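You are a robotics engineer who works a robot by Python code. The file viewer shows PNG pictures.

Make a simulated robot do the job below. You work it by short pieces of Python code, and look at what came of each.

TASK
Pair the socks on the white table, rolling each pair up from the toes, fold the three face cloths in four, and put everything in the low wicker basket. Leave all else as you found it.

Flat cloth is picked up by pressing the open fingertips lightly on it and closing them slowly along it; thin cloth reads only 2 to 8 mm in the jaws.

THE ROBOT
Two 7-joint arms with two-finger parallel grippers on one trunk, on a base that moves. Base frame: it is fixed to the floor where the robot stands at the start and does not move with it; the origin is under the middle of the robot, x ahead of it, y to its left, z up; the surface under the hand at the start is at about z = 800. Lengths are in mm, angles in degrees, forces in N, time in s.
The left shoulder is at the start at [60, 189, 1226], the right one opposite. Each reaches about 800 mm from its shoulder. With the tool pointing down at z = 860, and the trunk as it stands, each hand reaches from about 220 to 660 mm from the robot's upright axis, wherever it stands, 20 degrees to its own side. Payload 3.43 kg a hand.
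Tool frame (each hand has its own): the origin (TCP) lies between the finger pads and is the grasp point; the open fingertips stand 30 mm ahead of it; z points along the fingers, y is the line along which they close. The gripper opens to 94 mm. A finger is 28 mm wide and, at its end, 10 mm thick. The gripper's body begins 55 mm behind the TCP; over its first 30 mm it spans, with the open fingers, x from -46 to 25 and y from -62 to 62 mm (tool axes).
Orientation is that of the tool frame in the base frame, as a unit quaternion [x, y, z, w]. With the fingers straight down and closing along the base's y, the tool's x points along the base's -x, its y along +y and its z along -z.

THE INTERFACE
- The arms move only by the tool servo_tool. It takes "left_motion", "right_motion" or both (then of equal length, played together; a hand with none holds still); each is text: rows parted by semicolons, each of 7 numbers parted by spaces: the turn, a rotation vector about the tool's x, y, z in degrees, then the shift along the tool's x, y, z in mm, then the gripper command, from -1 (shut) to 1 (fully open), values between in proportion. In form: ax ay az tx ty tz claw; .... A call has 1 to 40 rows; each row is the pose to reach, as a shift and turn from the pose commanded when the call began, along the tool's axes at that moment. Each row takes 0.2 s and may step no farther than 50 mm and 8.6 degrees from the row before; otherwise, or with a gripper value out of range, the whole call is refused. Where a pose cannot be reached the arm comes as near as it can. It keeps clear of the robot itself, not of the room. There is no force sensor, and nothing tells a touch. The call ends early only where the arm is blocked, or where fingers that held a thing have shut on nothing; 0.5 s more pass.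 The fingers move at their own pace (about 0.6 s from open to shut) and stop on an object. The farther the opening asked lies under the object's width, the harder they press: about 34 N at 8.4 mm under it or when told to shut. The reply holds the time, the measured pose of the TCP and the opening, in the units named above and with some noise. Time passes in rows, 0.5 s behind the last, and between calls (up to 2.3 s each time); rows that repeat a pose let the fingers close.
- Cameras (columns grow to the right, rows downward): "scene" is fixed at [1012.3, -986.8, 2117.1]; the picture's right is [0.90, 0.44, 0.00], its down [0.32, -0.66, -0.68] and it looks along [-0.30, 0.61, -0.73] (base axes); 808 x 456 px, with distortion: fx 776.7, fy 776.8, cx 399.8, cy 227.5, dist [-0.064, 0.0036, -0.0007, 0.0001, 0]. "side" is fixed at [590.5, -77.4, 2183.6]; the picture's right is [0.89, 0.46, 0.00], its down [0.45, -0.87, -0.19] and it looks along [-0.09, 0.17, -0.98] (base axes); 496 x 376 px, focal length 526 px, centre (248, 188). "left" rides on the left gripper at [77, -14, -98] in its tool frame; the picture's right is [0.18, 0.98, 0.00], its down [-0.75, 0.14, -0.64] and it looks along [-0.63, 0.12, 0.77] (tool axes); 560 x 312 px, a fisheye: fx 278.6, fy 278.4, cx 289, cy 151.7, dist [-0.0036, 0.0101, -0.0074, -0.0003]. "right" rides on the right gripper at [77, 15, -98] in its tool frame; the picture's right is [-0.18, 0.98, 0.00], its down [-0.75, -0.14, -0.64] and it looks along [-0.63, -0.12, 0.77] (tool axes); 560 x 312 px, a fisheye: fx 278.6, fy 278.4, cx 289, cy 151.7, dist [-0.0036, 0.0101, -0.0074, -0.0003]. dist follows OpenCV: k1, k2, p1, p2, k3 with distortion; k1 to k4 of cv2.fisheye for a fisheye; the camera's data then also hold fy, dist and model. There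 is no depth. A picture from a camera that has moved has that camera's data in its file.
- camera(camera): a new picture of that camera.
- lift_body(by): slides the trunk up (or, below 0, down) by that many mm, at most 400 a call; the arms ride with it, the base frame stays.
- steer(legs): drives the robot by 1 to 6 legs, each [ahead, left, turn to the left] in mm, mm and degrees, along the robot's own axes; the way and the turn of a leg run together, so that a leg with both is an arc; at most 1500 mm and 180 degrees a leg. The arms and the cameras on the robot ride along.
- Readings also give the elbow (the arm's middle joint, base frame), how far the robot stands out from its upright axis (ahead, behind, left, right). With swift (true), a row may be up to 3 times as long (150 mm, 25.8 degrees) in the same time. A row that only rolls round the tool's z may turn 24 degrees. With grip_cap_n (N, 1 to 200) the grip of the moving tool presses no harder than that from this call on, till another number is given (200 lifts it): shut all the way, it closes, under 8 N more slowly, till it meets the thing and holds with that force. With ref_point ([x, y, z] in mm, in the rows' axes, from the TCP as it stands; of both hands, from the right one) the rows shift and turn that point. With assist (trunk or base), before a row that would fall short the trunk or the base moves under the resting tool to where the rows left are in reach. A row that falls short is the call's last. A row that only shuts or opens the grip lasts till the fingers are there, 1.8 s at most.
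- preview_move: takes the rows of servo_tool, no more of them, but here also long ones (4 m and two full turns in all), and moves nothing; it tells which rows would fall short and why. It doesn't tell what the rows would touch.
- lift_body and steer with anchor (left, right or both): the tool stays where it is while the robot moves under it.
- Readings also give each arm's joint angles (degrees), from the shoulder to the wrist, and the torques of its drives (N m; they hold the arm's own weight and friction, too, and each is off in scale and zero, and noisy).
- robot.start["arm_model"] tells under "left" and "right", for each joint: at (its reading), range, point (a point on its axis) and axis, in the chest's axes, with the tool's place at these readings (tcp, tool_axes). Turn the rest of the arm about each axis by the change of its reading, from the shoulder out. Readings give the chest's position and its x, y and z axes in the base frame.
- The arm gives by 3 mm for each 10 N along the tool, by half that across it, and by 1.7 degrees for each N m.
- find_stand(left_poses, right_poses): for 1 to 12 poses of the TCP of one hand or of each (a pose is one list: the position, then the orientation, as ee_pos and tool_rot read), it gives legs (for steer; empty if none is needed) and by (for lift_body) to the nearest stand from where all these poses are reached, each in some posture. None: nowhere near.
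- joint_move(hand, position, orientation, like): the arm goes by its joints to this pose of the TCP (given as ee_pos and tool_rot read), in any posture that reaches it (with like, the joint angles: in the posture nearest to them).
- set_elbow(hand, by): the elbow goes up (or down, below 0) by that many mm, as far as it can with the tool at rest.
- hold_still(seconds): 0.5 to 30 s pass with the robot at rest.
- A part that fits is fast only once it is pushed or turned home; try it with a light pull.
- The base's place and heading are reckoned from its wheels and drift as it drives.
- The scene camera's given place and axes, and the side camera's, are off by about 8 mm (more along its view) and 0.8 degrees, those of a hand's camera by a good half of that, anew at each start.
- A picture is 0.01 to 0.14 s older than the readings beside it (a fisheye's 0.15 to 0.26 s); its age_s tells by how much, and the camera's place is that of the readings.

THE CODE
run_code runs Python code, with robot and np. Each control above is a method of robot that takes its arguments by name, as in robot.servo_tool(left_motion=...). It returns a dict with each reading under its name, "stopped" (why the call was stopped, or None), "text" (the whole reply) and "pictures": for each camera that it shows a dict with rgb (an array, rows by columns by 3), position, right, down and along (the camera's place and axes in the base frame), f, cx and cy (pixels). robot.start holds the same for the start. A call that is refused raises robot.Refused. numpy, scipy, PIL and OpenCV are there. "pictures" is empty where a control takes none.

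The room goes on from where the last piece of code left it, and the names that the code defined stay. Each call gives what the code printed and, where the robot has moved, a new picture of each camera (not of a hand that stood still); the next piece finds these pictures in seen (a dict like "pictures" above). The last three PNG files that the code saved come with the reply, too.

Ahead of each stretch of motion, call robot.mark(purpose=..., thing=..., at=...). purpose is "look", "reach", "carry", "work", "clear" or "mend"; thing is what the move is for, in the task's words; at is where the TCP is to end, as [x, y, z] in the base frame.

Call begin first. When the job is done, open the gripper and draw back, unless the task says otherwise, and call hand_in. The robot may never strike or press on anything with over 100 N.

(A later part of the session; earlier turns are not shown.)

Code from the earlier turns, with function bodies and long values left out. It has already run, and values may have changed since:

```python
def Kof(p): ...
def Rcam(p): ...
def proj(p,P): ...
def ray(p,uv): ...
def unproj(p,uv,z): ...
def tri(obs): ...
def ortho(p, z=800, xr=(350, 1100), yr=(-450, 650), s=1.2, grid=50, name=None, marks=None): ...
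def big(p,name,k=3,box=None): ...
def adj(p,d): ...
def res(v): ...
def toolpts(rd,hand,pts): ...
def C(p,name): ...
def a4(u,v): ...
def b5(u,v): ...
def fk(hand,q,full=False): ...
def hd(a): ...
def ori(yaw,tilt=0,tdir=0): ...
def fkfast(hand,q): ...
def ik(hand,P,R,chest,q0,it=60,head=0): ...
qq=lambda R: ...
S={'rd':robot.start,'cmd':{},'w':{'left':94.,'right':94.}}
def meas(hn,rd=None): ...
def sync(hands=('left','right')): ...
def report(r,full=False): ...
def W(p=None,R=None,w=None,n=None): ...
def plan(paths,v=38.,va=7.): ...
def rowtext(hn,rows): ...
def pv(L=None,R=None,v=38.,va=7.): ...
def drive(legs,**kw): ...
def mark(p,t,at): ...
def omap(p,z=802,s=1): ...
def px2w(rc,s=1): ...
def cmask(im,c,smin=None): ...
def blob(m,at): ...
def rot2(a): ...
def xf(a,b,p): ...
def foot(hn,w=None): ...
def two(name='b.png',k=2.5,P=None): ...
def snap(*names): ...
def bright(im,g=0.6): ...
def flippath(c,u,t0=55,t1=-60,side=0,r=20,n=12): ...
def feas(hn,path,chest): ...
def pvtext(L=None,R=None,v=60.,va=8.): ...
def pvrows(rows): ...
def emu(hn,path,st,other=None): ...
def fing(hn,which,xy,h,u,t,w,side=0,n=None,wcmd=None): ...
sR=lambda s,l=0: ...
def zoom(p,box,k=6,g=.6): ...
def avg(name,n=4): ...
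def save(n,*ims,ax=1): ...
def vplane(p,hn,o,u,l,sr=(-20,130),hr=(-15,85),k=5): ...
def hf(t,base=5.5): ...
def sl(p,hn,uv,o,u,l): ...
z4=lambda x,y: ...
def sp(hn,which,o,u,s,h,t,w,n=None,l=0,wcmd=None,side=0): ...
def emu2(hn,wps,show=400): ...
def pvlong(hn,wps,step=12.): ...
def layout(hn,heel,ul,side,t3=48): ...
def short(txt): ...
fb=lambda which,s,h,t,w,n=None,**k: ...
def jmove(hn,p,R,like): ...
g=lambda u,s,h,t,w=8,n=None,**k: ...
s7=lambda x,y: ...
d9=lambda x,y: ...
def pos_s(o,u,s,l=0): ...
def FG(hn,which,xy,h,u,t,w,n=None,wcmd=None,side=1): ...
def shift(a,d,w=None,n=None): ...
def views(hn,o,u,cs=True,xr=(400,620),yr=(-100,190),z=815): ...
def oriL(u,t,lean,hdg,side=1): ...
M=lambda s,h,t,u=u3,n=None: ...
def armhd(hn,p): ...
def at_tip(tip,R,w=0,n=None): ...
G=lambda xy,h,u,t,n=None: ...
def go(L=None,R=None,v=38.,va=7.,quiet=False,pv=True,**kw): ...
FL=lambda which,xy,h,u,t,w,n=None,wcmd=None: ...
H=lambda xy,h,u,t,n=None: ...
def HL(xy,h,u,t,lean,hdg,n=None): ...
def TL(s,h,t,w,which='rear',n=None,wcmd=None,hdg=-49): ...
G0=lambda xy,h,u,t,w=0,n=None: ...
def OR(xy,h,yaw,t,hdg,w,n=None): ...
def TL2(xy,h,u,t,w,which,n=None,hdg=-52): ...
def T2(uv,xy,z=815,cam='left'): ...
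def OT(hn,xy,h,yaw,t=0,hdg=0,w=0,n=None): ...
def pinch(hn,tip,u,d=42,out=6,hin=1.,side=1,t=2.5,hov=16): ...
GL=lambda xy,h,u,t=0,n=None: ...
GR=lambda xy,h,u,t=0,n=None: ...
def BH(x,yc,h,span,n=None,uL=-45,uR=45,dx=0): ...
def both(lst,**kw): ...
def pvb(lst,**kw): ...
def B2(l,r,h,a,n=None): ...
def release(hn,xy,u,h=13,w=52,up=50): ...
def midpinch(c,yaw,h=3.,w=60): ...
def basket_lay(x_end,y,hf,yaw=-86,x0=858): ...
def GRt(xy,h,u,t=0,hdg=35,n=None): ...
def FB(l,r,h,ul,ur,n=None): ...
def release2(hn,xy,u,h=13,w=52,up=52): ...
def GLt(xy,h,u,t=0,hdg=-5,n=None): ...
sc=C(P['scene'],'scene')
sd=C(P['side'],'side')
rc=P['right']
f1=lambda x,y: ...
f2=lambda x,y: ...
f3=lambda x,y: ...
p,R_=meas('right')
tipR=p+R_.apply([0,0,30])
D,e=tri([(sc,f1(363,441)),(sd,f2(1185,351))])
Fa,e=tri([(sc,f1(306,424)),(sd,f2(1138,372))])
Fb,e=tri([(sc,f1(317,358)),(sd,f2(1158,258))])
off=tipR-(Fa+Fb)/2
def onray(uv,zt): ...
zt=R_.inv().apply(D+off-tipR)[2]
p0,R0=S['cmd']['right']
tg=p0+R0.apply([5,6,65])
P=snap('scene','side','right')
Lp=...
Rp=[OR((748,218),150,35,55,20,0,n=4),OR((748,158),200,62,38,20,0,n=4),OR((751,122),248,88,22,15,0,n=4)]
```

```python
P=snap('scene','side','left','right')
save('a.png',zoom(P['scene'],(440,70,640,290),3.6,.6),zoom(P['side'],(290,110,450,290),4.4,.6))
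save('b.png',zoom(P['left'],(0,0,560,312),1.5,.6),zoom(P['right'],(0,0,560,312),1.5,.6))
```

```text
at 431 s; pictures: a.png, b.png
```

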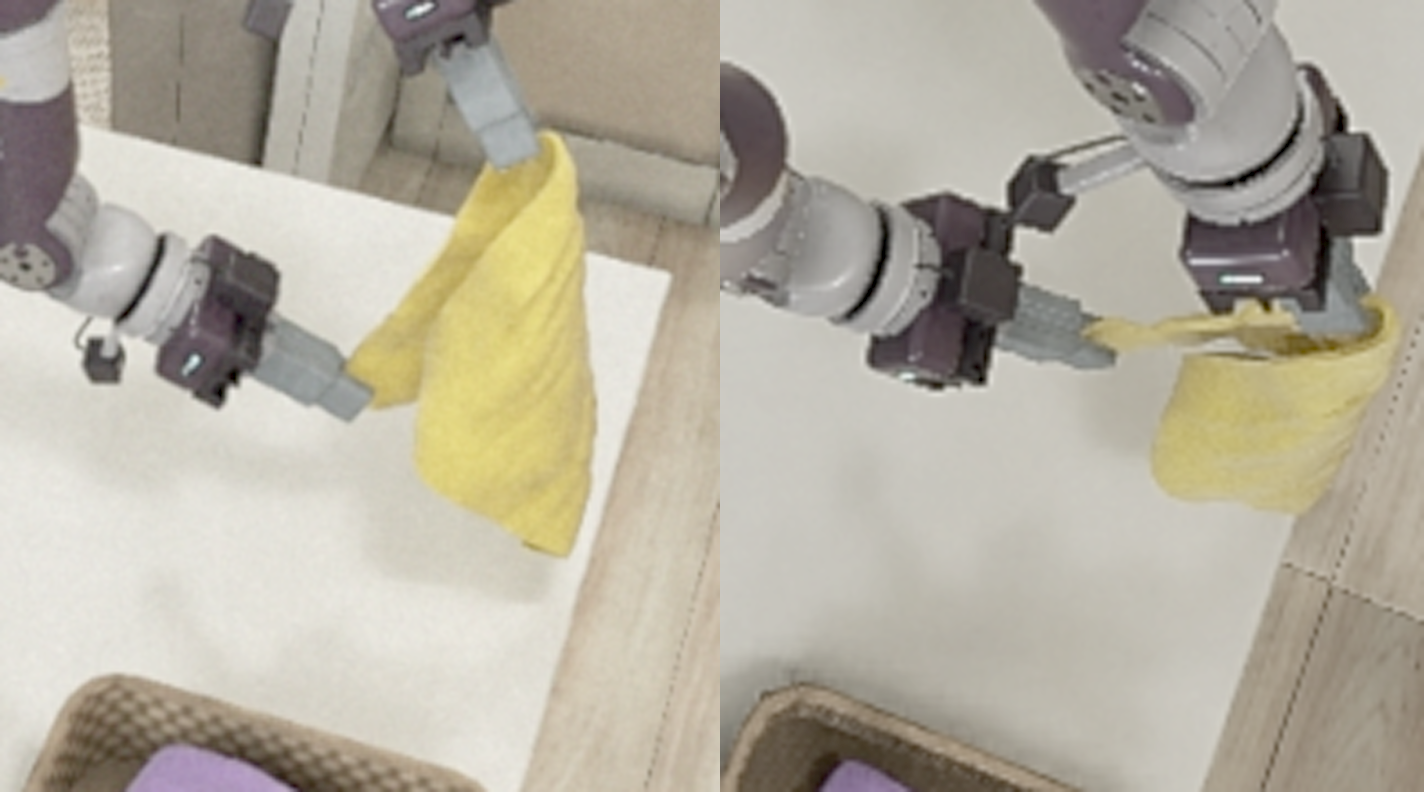

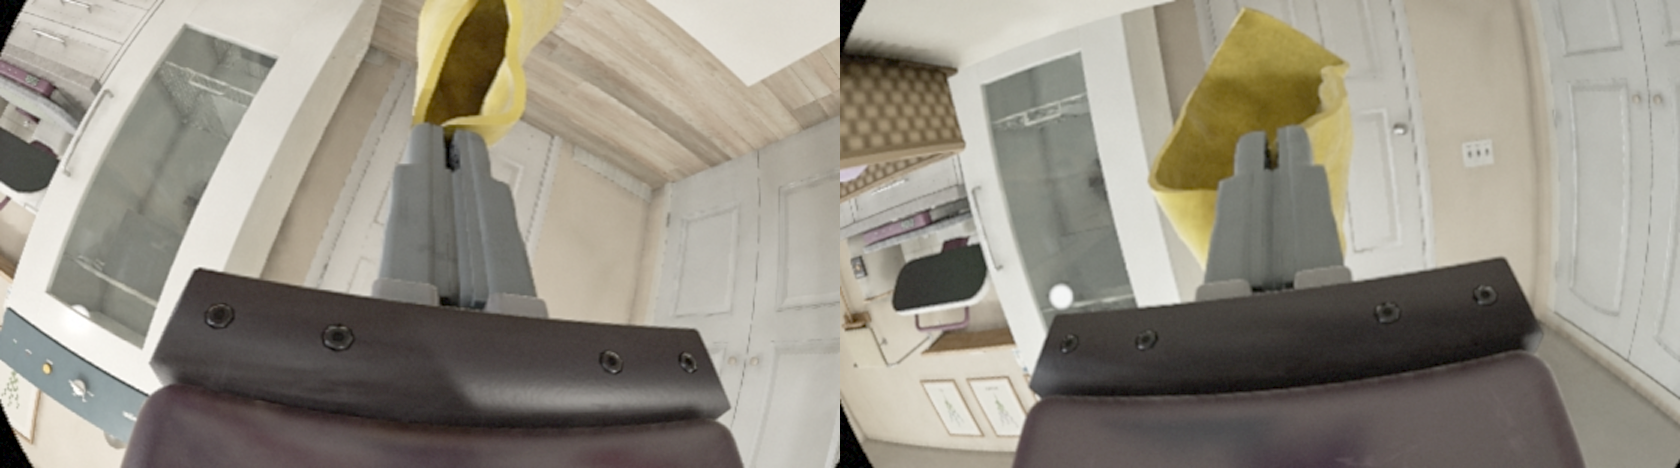

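```python
Lp=[OT('left',(790,315),310,25,33,-2,0,n=4),OT('left',(765,333),277,35,28,1,0,n=4),OT('left',(745,333),248,45,22,2,0,n=4)]
Rp=[OR((748,218),150,35,60,22,0,n=4),OR((748,158),200,62,52,24,0,n=4),OR((751,122),248,88,46,22,0,n=4)]
t_=pvtext(L=Lp,R=Rp,va=8.4); print(t_)
mark('work','yellow face cloth',Rp[-1]['p'])
r=go(L=Lp,R=Rp,va=8.4)
```

```text
(12 rows) every row is in reach
t 434.4 stopped: None base [234.3, 128.5, -0.3] chest z 1215.7
  left [ 734.   333.1 1074. ] dev [ 0.2  0.5 -0.1] 0.2 w 3.2 q [2, 16, 26, 102, -2, 14, 45] tq [-1.48, -12.26, -8.2, -4.13]
  right [ 732.1  114.  1072.2] dev [1.1 0.1 0.1] 0.1 w 3.2 q [-21, 23, 19, 117, -2, -25, -65] tq [0.07, -11.75, -7.14, -3.58]
at 434 s; pictures: scene, right, left, side
```

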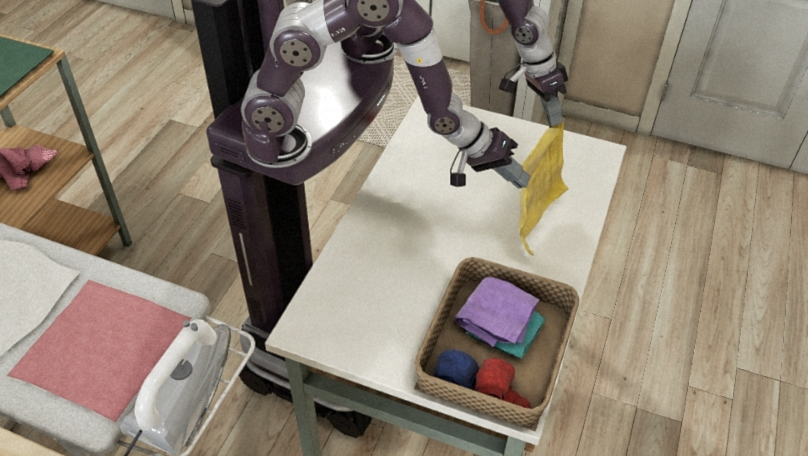

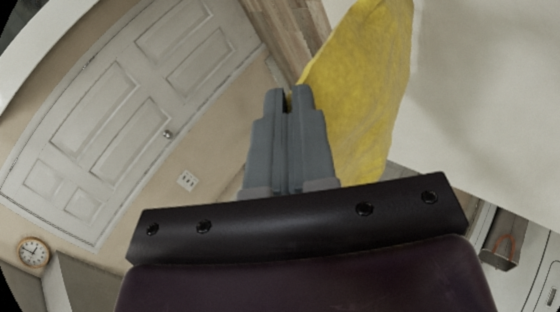

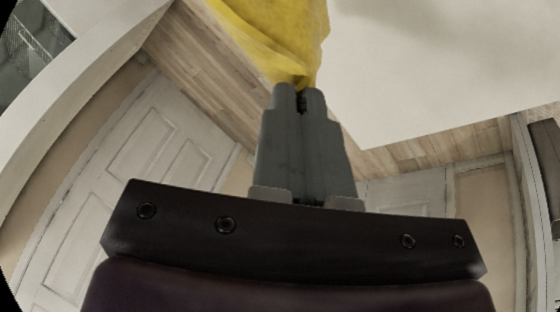

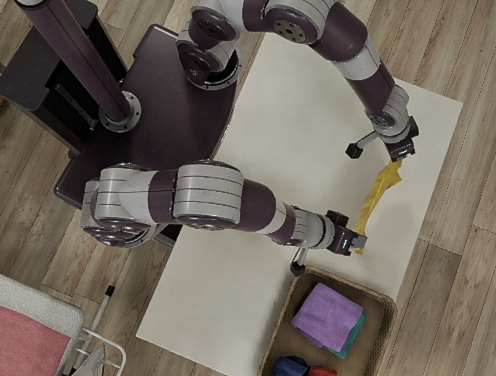

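```python
xs=[(700,216,18,43,24),(640,170,11,37,27),(580,105,4,24,31),(540,55,0,11,35),(515,24,0,0,36)]
Lp=[OT('left',(x,333),h,45,tl,3,0,n=3) for x,h,tl,tr,hd_ in xs]
Rp=[OR((x+6,122),h,88,tr,hd_,0,n=3) for x,h,tl,tr,hd_ in xs]
print(pvtext(L=Lp,R=Rp,va=8.4))
mark('work','yellow face cloth',Rp[-1]['p'])
r=go(L=Lp,R=Rp,va=8.4)
P=snap('scene','side','right','left')
k=dict(xr=(460,800),yr=(50,400),s=2.2)
save('a.png',bright(ortho(C(P['side'],'side'),z=803,**k),.6),bright(ortho(C(P['scene'],'scene'),z=803,**k),.6))
save('b.png',zoom(P['left'],(0,0,560,312),1.5,.6),zoom(P['right'],(0,0,560,312),1.5,.6))
save('c.png',bright(ortho(P['left'],z=802,marks=foot('left'),**k),.6),bright(ortho(P['right'],z=806,marks=foot('right'),**k),.6))
```

```text
(15 rows) every row is in reach
t 440.3 stopped: None base [234.3, 128.5, -0.3] chest z 1213.9
  left [514.9 333.4 851.8] dev [-0.1  0.4 -0.5] 0.3 w 3.2 q [4, 39, 43, 115, -1, -16, 42] tq [-1.75, -10.59, -4.26, 0.91]
  right [521.5 122.2 858.2] dev [0.5 0.2 0.9] 0.2 w 3.2 q [-38, 42, 34, 107, 2, -3, -52] tq [0.9, -11.64, -5.65, -0.34]
at 440 s; pictures: scene, right, left, side, a.png, b.png, c.png
```

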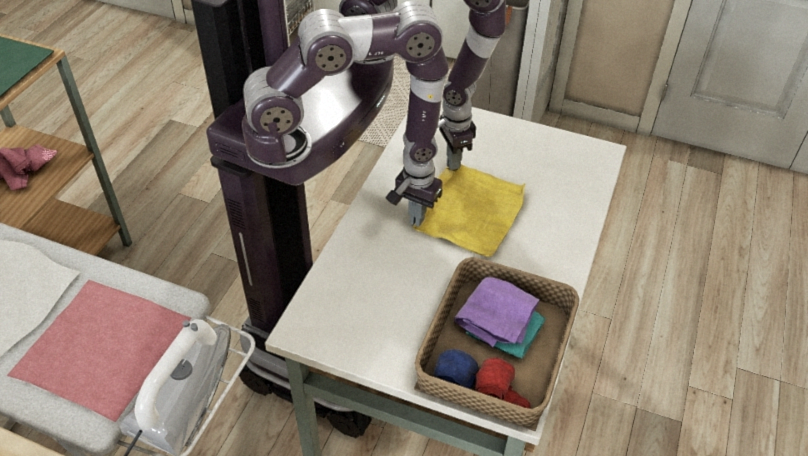

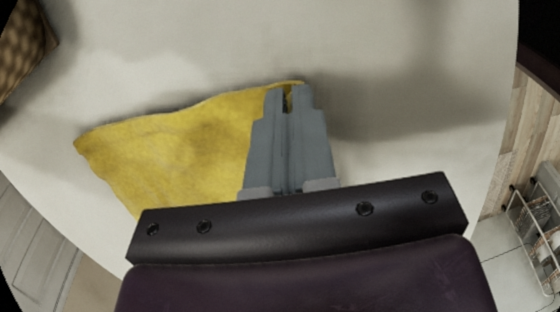

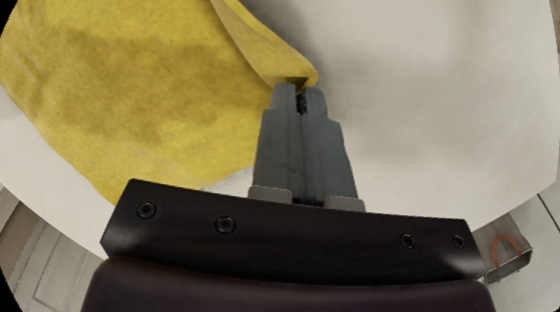

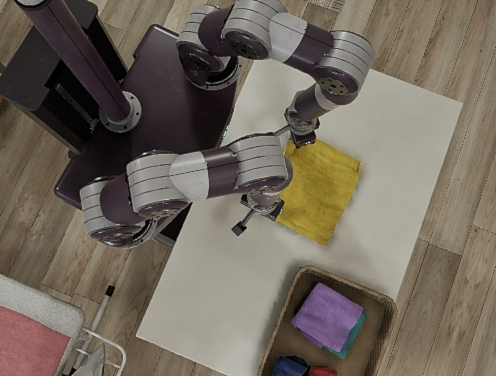

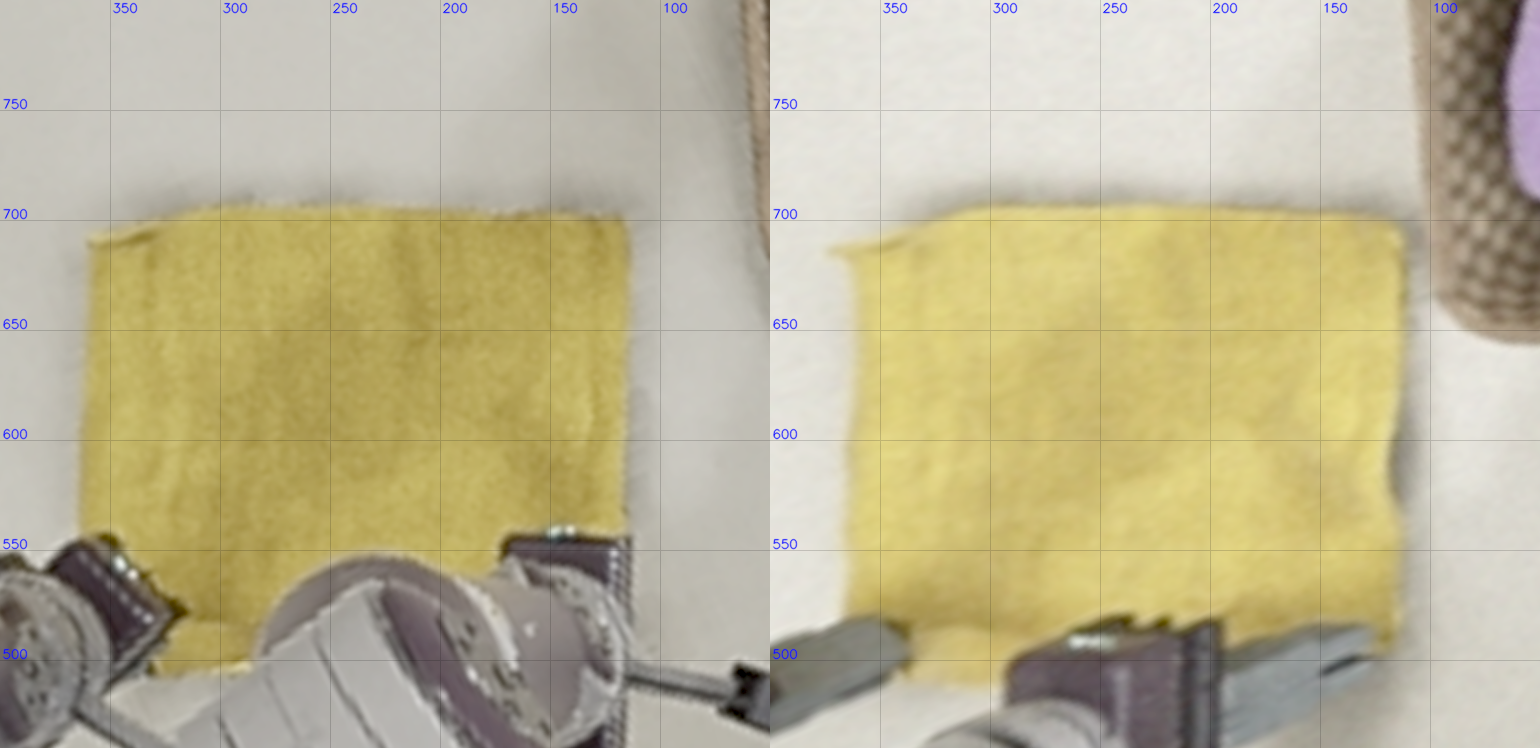

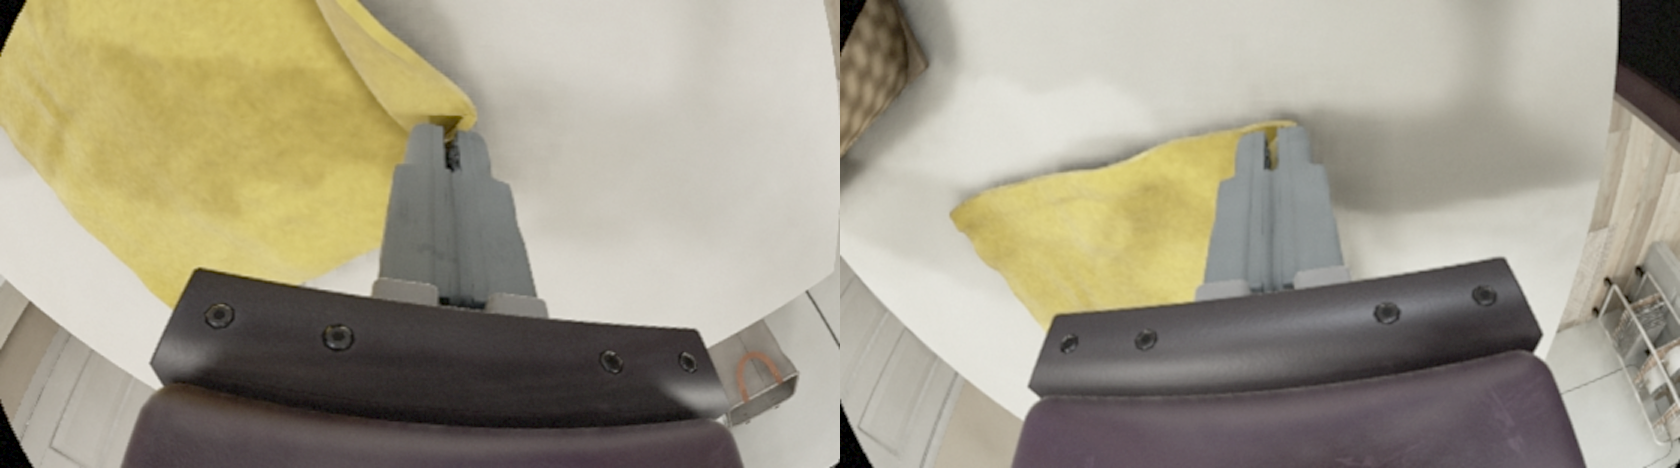

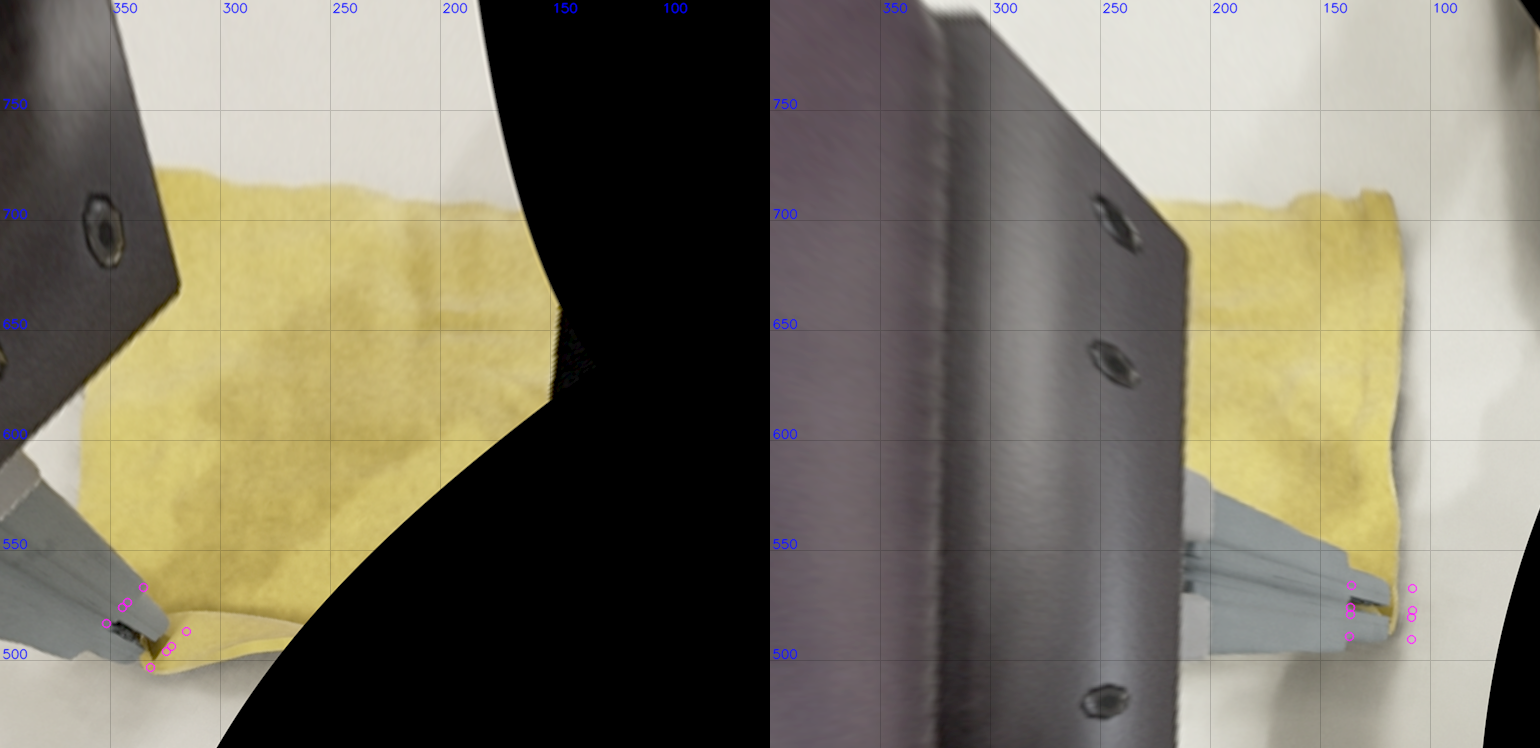

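```python
xs=[(528,62,55,0),(562,96,72,1),(603,110,90,2),(648,94,110,4),(676,60,128,6)]
Lp=[OT('left',(x+2,333+dy),h,yl,0,0,0,n=3) for x,h,yl,dy in xs]
Rp=[OR((x+4,122),h,89,0,0,0,n=3) for x,h,yl,dy in xs]
print(pvtext(L=Lp,R=Rp,va=8.4))
mark('work','yellow face cloth',Rp[-1]['p'])
r=go(L=Lp,R=Rp,va=8.4)
P=snap('scene','side','right','left')
k=dict(xr=(530,790),yr=(60,400),s=2.3)
save('a.png',bright(ortho(C(P['side'],'side'),z=803,**k),.6),zoom(P['scene'],(430,150,560,270),5.5,.6))
save('b.png',zoom(P['left'],(0,0,560,312),1.5,.6),zoom(P['right'],(0,0,560,312),1.5,.6))
save('c.png',bright(ortho(P['left'],z=802,marks=foot('left'),**k),.6),bright(ortho(P['right'],z=806,marks=foot('right'),**k),.6))
```

```text
(15 rows) every row is in reach
t 443.9 stopped: None base [234.3, 128.5, -0.3] chest z 1210.3
  left [677.8 339.5 887.7] dev [-0.2  0.5 -0.6] 0.3 w 2.6 q [3, 45, 24, 94, 0, 16, 125] tq [-1.51, -14.75, -7.53, -2.36]
  right [680.  121.5 893.3] dev [-0.  -0.5  0. ] 0.2 w 3.2 q [-25, 48, 26, 82, 0, 25, -64] tq [0.68, -15.18, -7.37, -3.12]
at 444 s; pictures: scene, right, left, side, a.png, b.png, c.png
```

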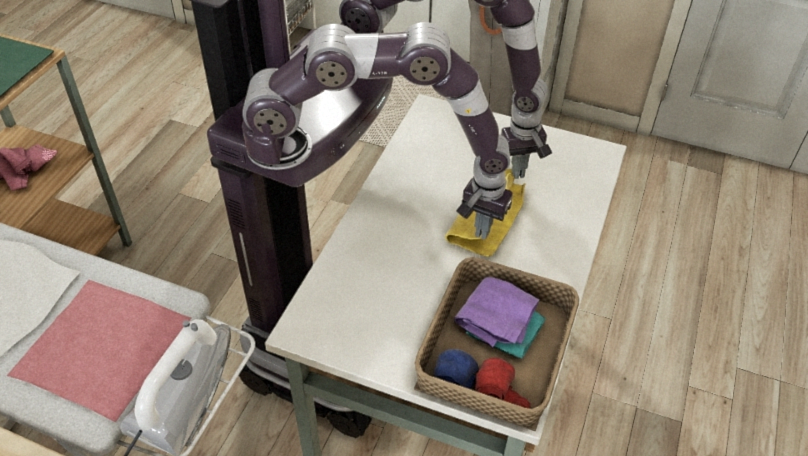

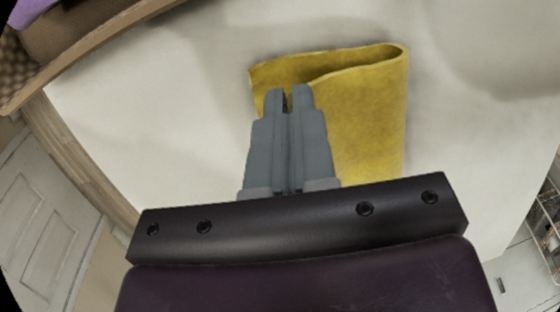

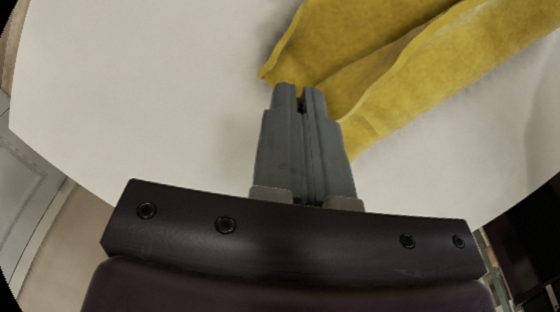

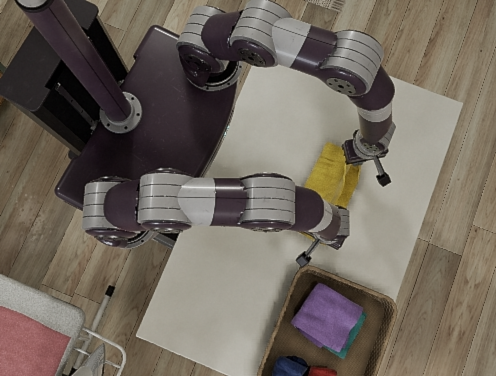

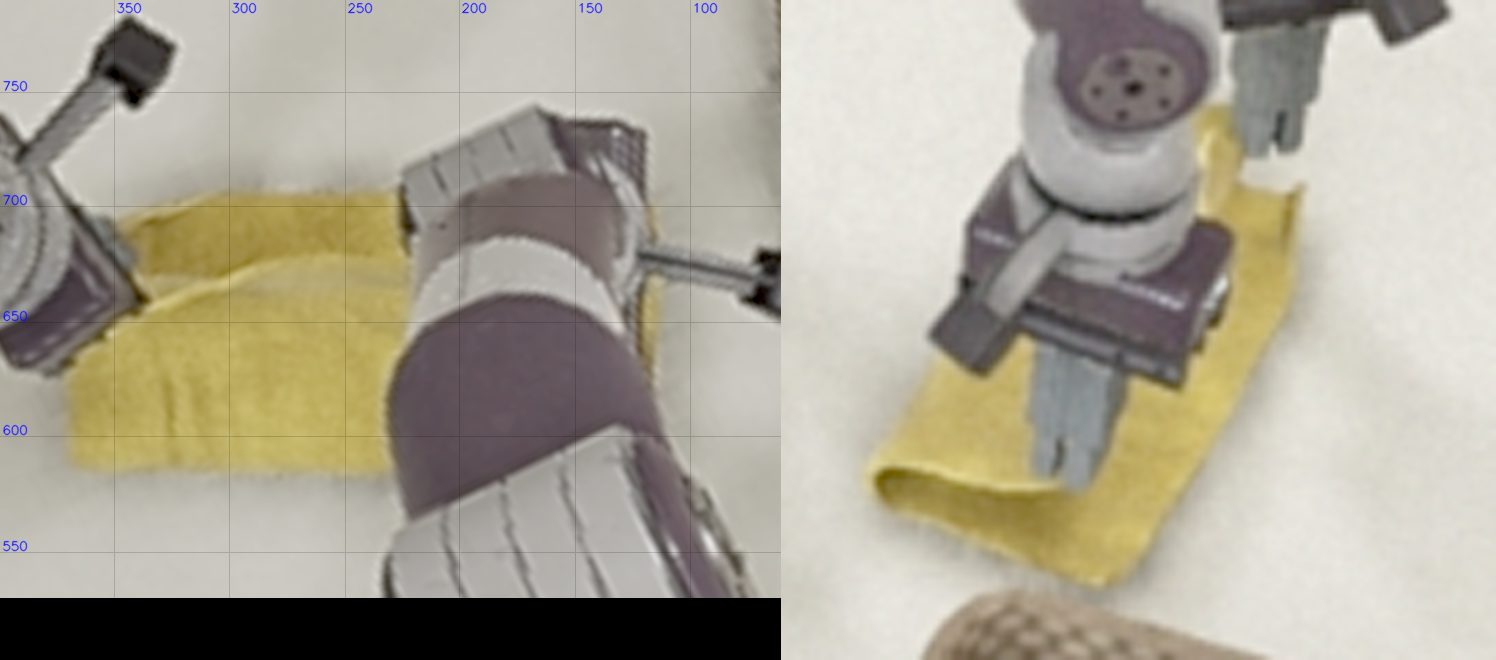

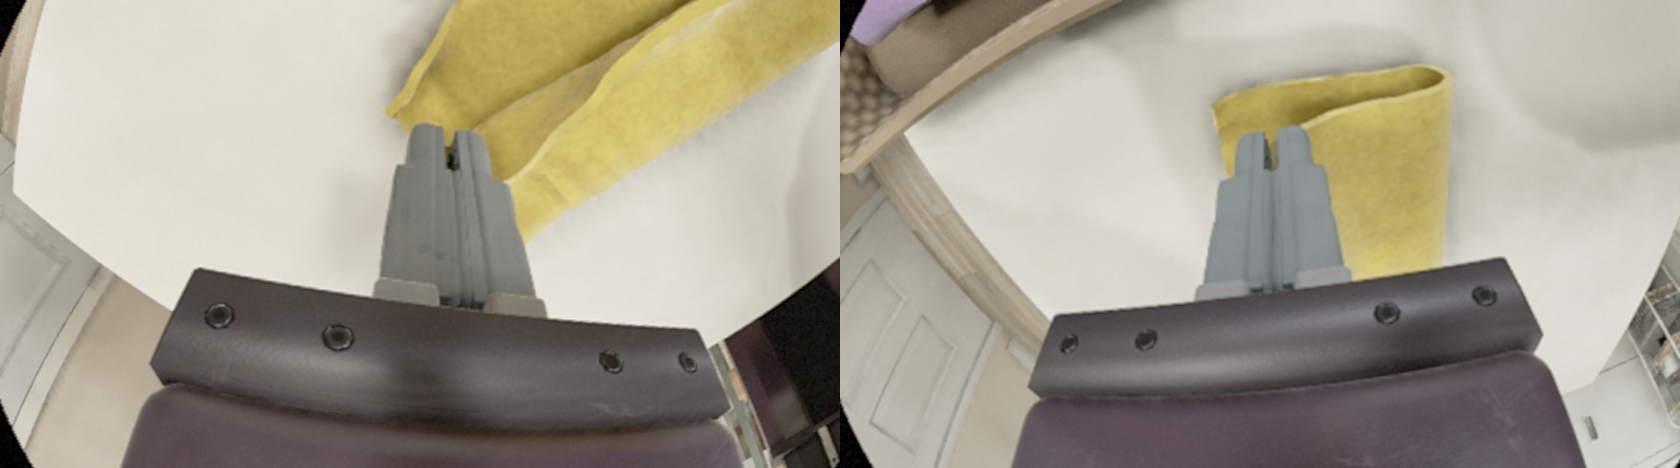

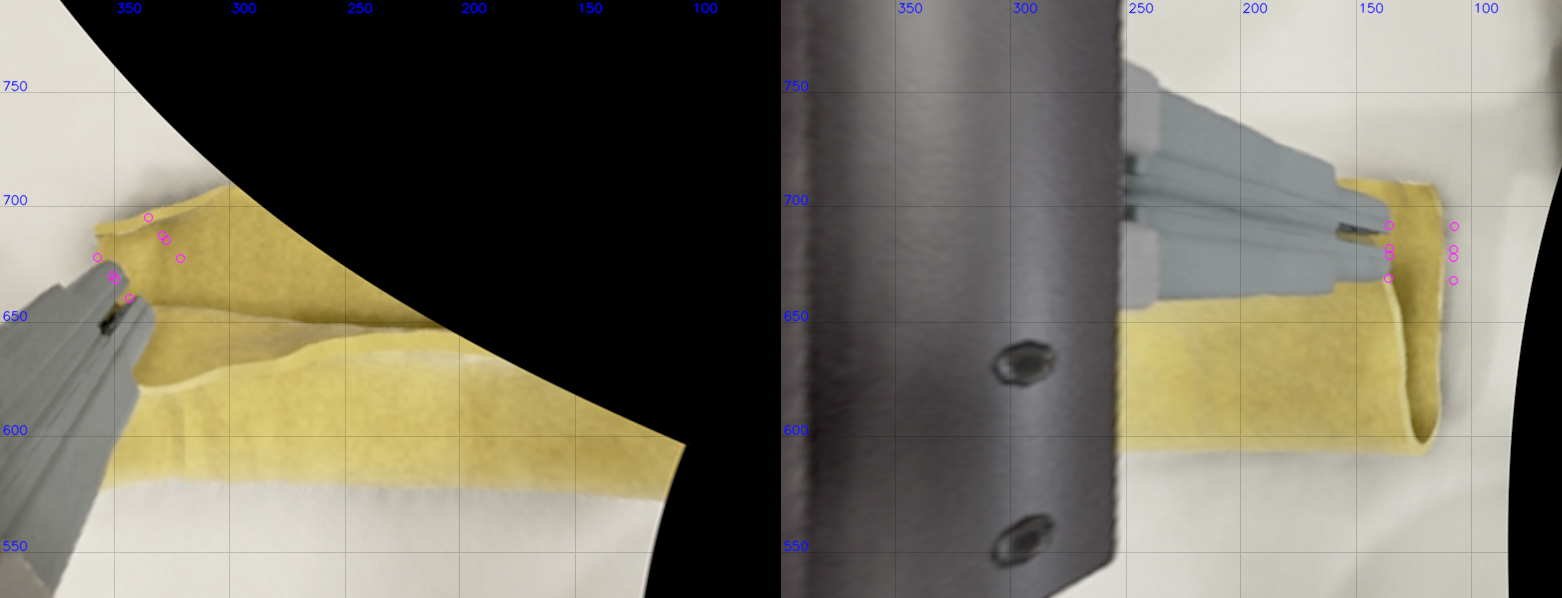

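```python
P={n:avg(n,5) for n in('scene','side','left')}
save('a.png',zoom(P['scene'],(490,150,545,205),13,.7),zoom(P['left'],(230,40,400,170),5.5,.55))
```

```text
at 444 s; pictures: a.png
```

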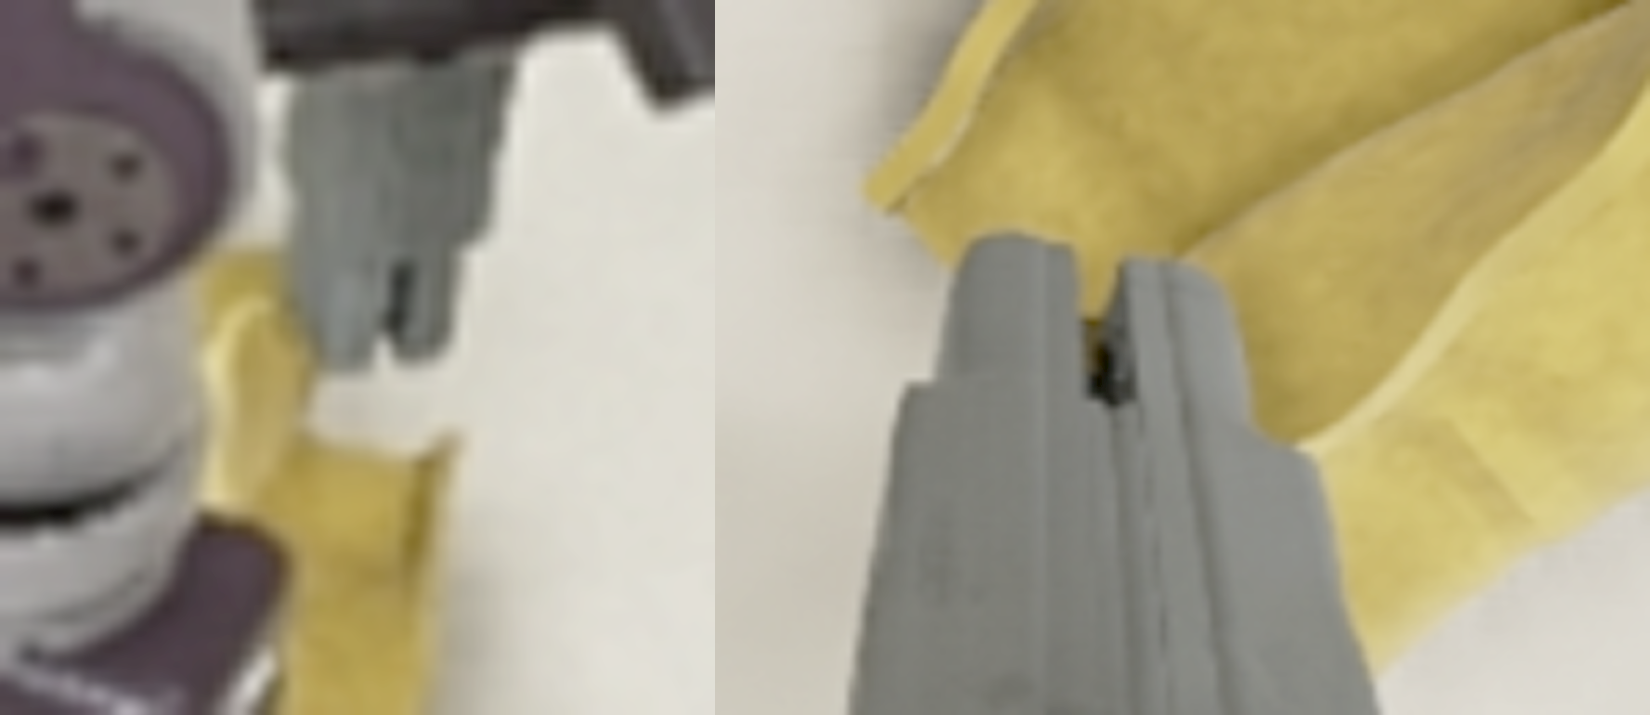

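```python
Rp=[OR((689,123),34,89,0,0,0,n=2),OR((693,123),12,89,0,0,0,n=2),OR((693+17,123),12,89,0,0,38,n=3),OR((693+17,123),50,89,0,0,40,n=2)]
Lp=[OT('left',(680,345),72,120,0,0,0,n=2),OT('left',(660,345),78,105,0,0,0,n=3),OT('left',(630,345),70,90,0,0,0,n=4)]
print(pvtext(L=Lp,R=Rp,va=8.4))
mark('work','yellow face cloth',Rp[1]['p'])
r=go(L=Lp,R=Rp,va=8.4)
P=snap('scene','side','right','left')
k=dict(xr=(530,790),yr=(60,400),s=2.3)
save('a.png',bright(ortho(C(P['side'],'side'),z=803,**k),.6),zoom(P['scene'],(430,150,560,270),5.5,.6))
save('b.png',zoom(P['left'],(0,0,560,312),1.5,.6),zoom(P['right'],(0,0,560,312),1.5,.6))
save('c.png',bright(ortho(P['left'],z=804,marks=foot('left'),**k),.6),bright(ortho(P['right'],z=808,marks=foot('right'),**k),.6))
```

```text
(11 rows) every row is in reach
t 446.6 stopped: None base [234.3, 128.5, -0.3] chest z 1210.3
  left [630.1 345.1 897.5] dev [ 0.1  0.1 -0.8] 0.3 w 2.6 q [4, 38, 29, 104, 1, 9, 85] tq [-1.67, -12.78, -7.06, -1.61]
  right [710.3 122.9 883.5] dev [ 0.3 -0.1  0.2] 0.3 w 38.3 q [-24, 54, 22, 74, 0, 29, -65] tq [0.92, -15.93, -8.48, -2.86]
at 447 s; pictures: scene, right, left, side, a.png, b.png, c.png
```

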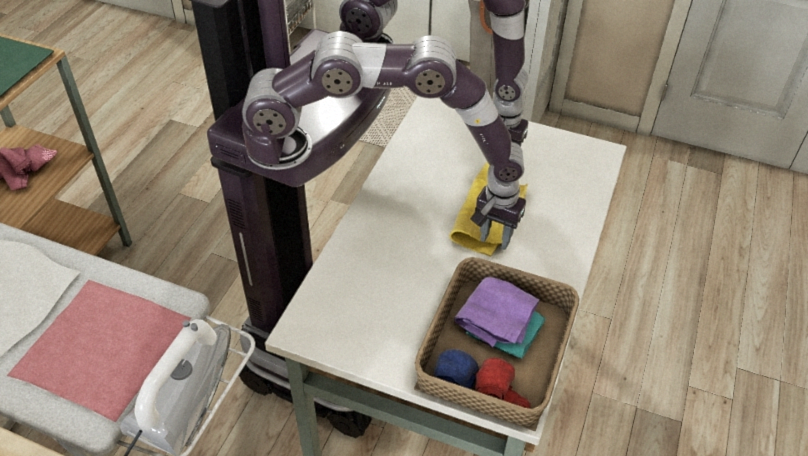

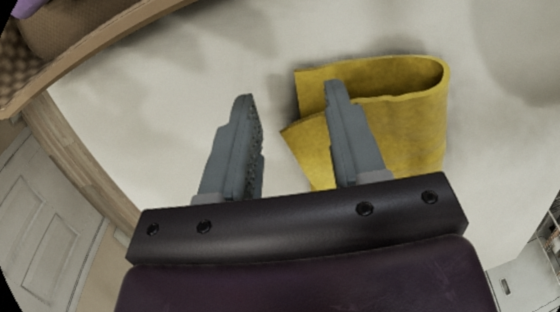

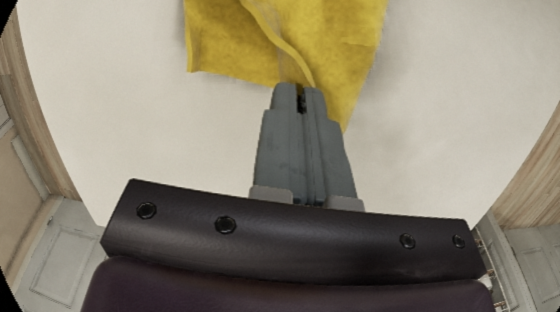

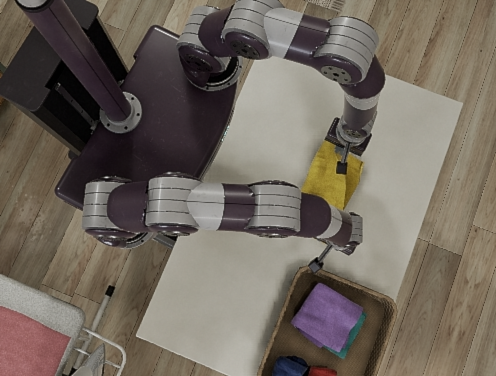

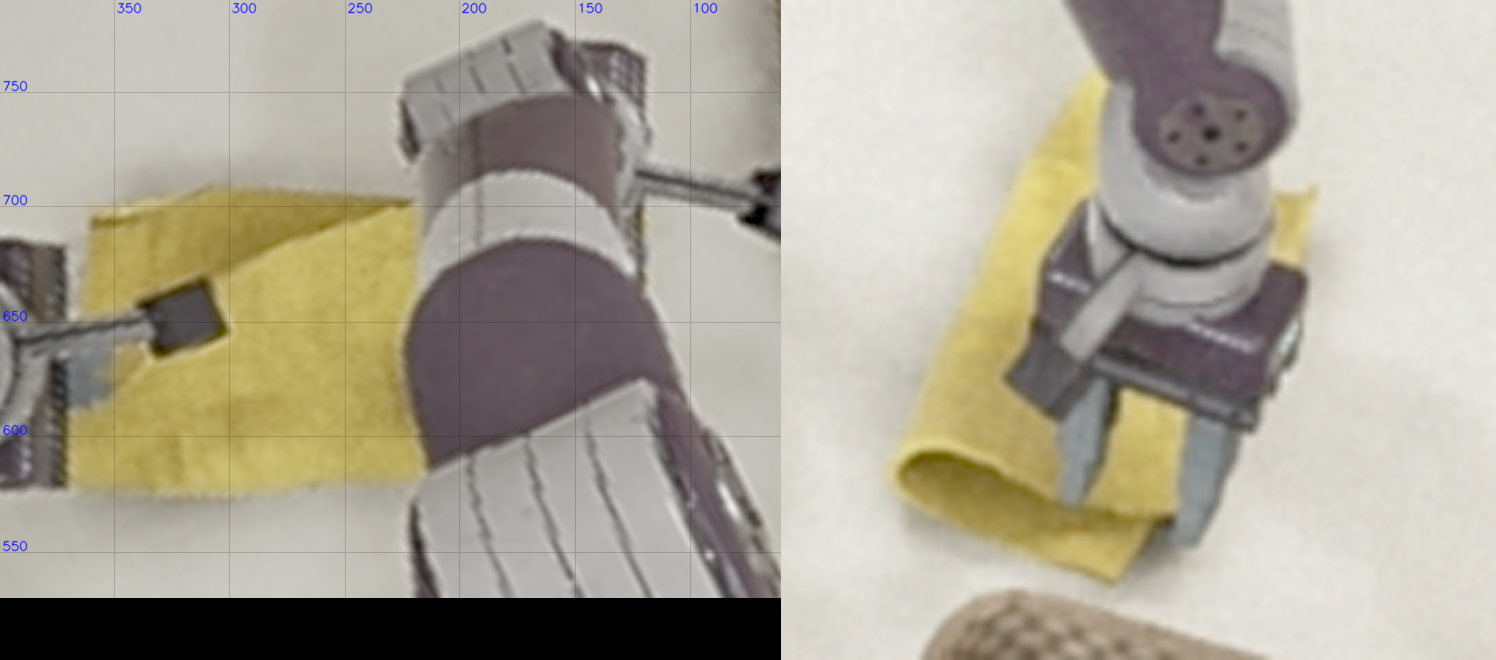

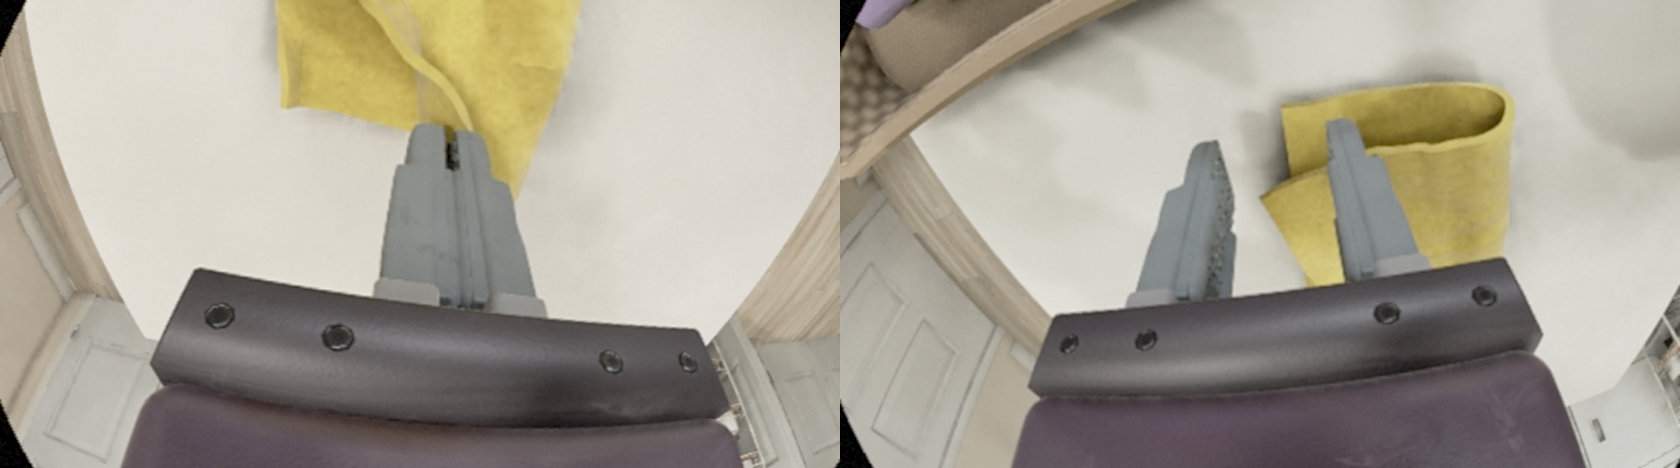

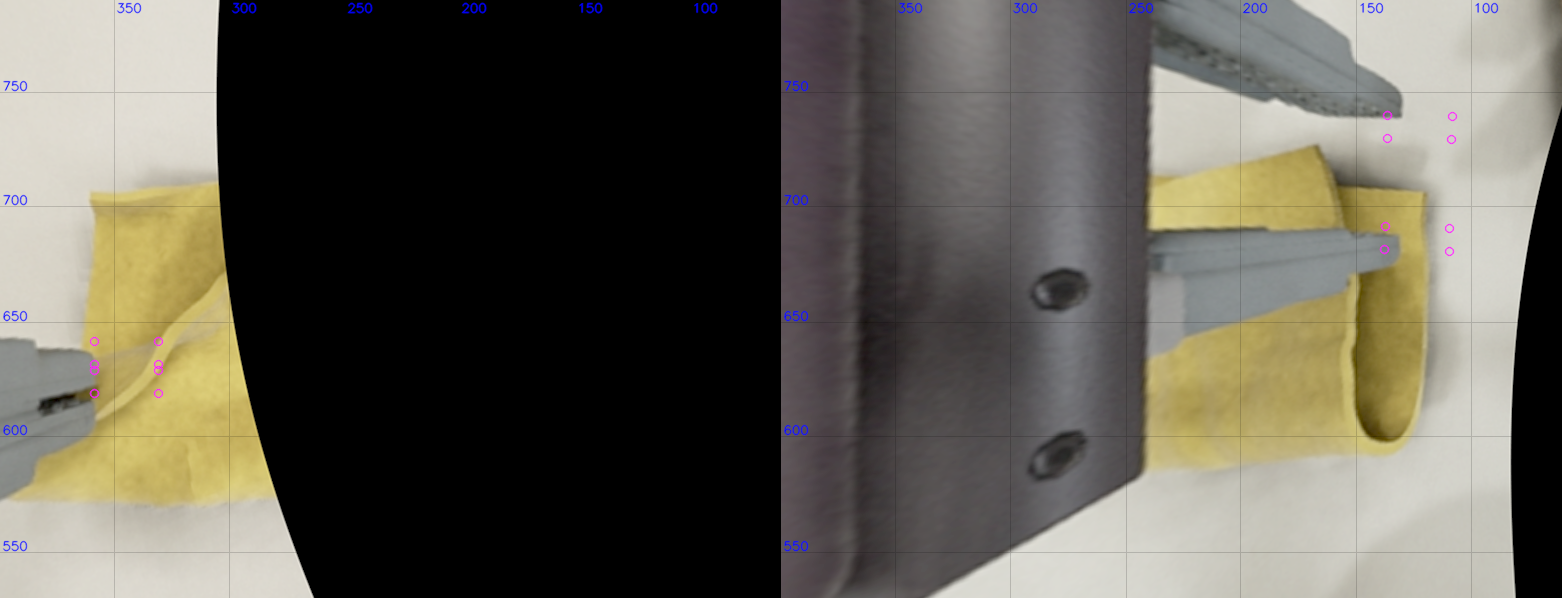

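```python
Lp=[OT('left',(622,349),60,90,0,0,54,n=3),OT('left',(622,349),21,90,0,0,54,n=3),OT('left',(624,349),21,90,0,0,24,n=3),OT('left',(626,349),21,90,0,0,0,n=3),OT('left',(626,349),21,90,0,0,0,n=2)]
Rp=[OR((700,105),75,80,0,0,44,n=3),OR((660,75),100,45,0,0,46,n=6),OR((645,70),100,10,0,0,46,n=5)]
print(pvtext(L=Lp,R=Rp,va=8.4))
mark('mend','yellow face cloth',Lp[-1]['p'])
r=go(L=Lp,R=Rp,va=8.4)
P=snap('scene','side','right','left')
k=dict(xr=(530,790),yr=(60,400),s=2.3)
save('a.png',bright(ortho(C(P['side'],'side'),z=803,**k),.6),zoom(P['scene'],(430,140,560,260),5.5,.6))
save('b.png',zoom(P['left'],(0,0,560,312),1.5,.6),zoom(P['right'],(0,0,560,312),1.5,.6))
```

```text
(19 rows) every row is in reach
t 452.3 stopped: None base [234.3, 128.5, -0.3] chest z 1210.3
  left [626.  349.2 848.8] dev [ 0.   0.2 -0.5] 0.2 w 0.0 q [5, 46, 31, 98, 1, 4, 84] tq [-1.42, -13.85, -6.48, -0.97]
  right [645.6  69.9 933.5] dev [ 0.6 -0.1  0.2] 0.3 w 45.2 q [-20, 34, 30, 95, 0, 20, 10] tq [0.54, -12.04, -7.49, -2.54]
at 452 s; pictures: scene, right, left, side, a.png, b.png
```

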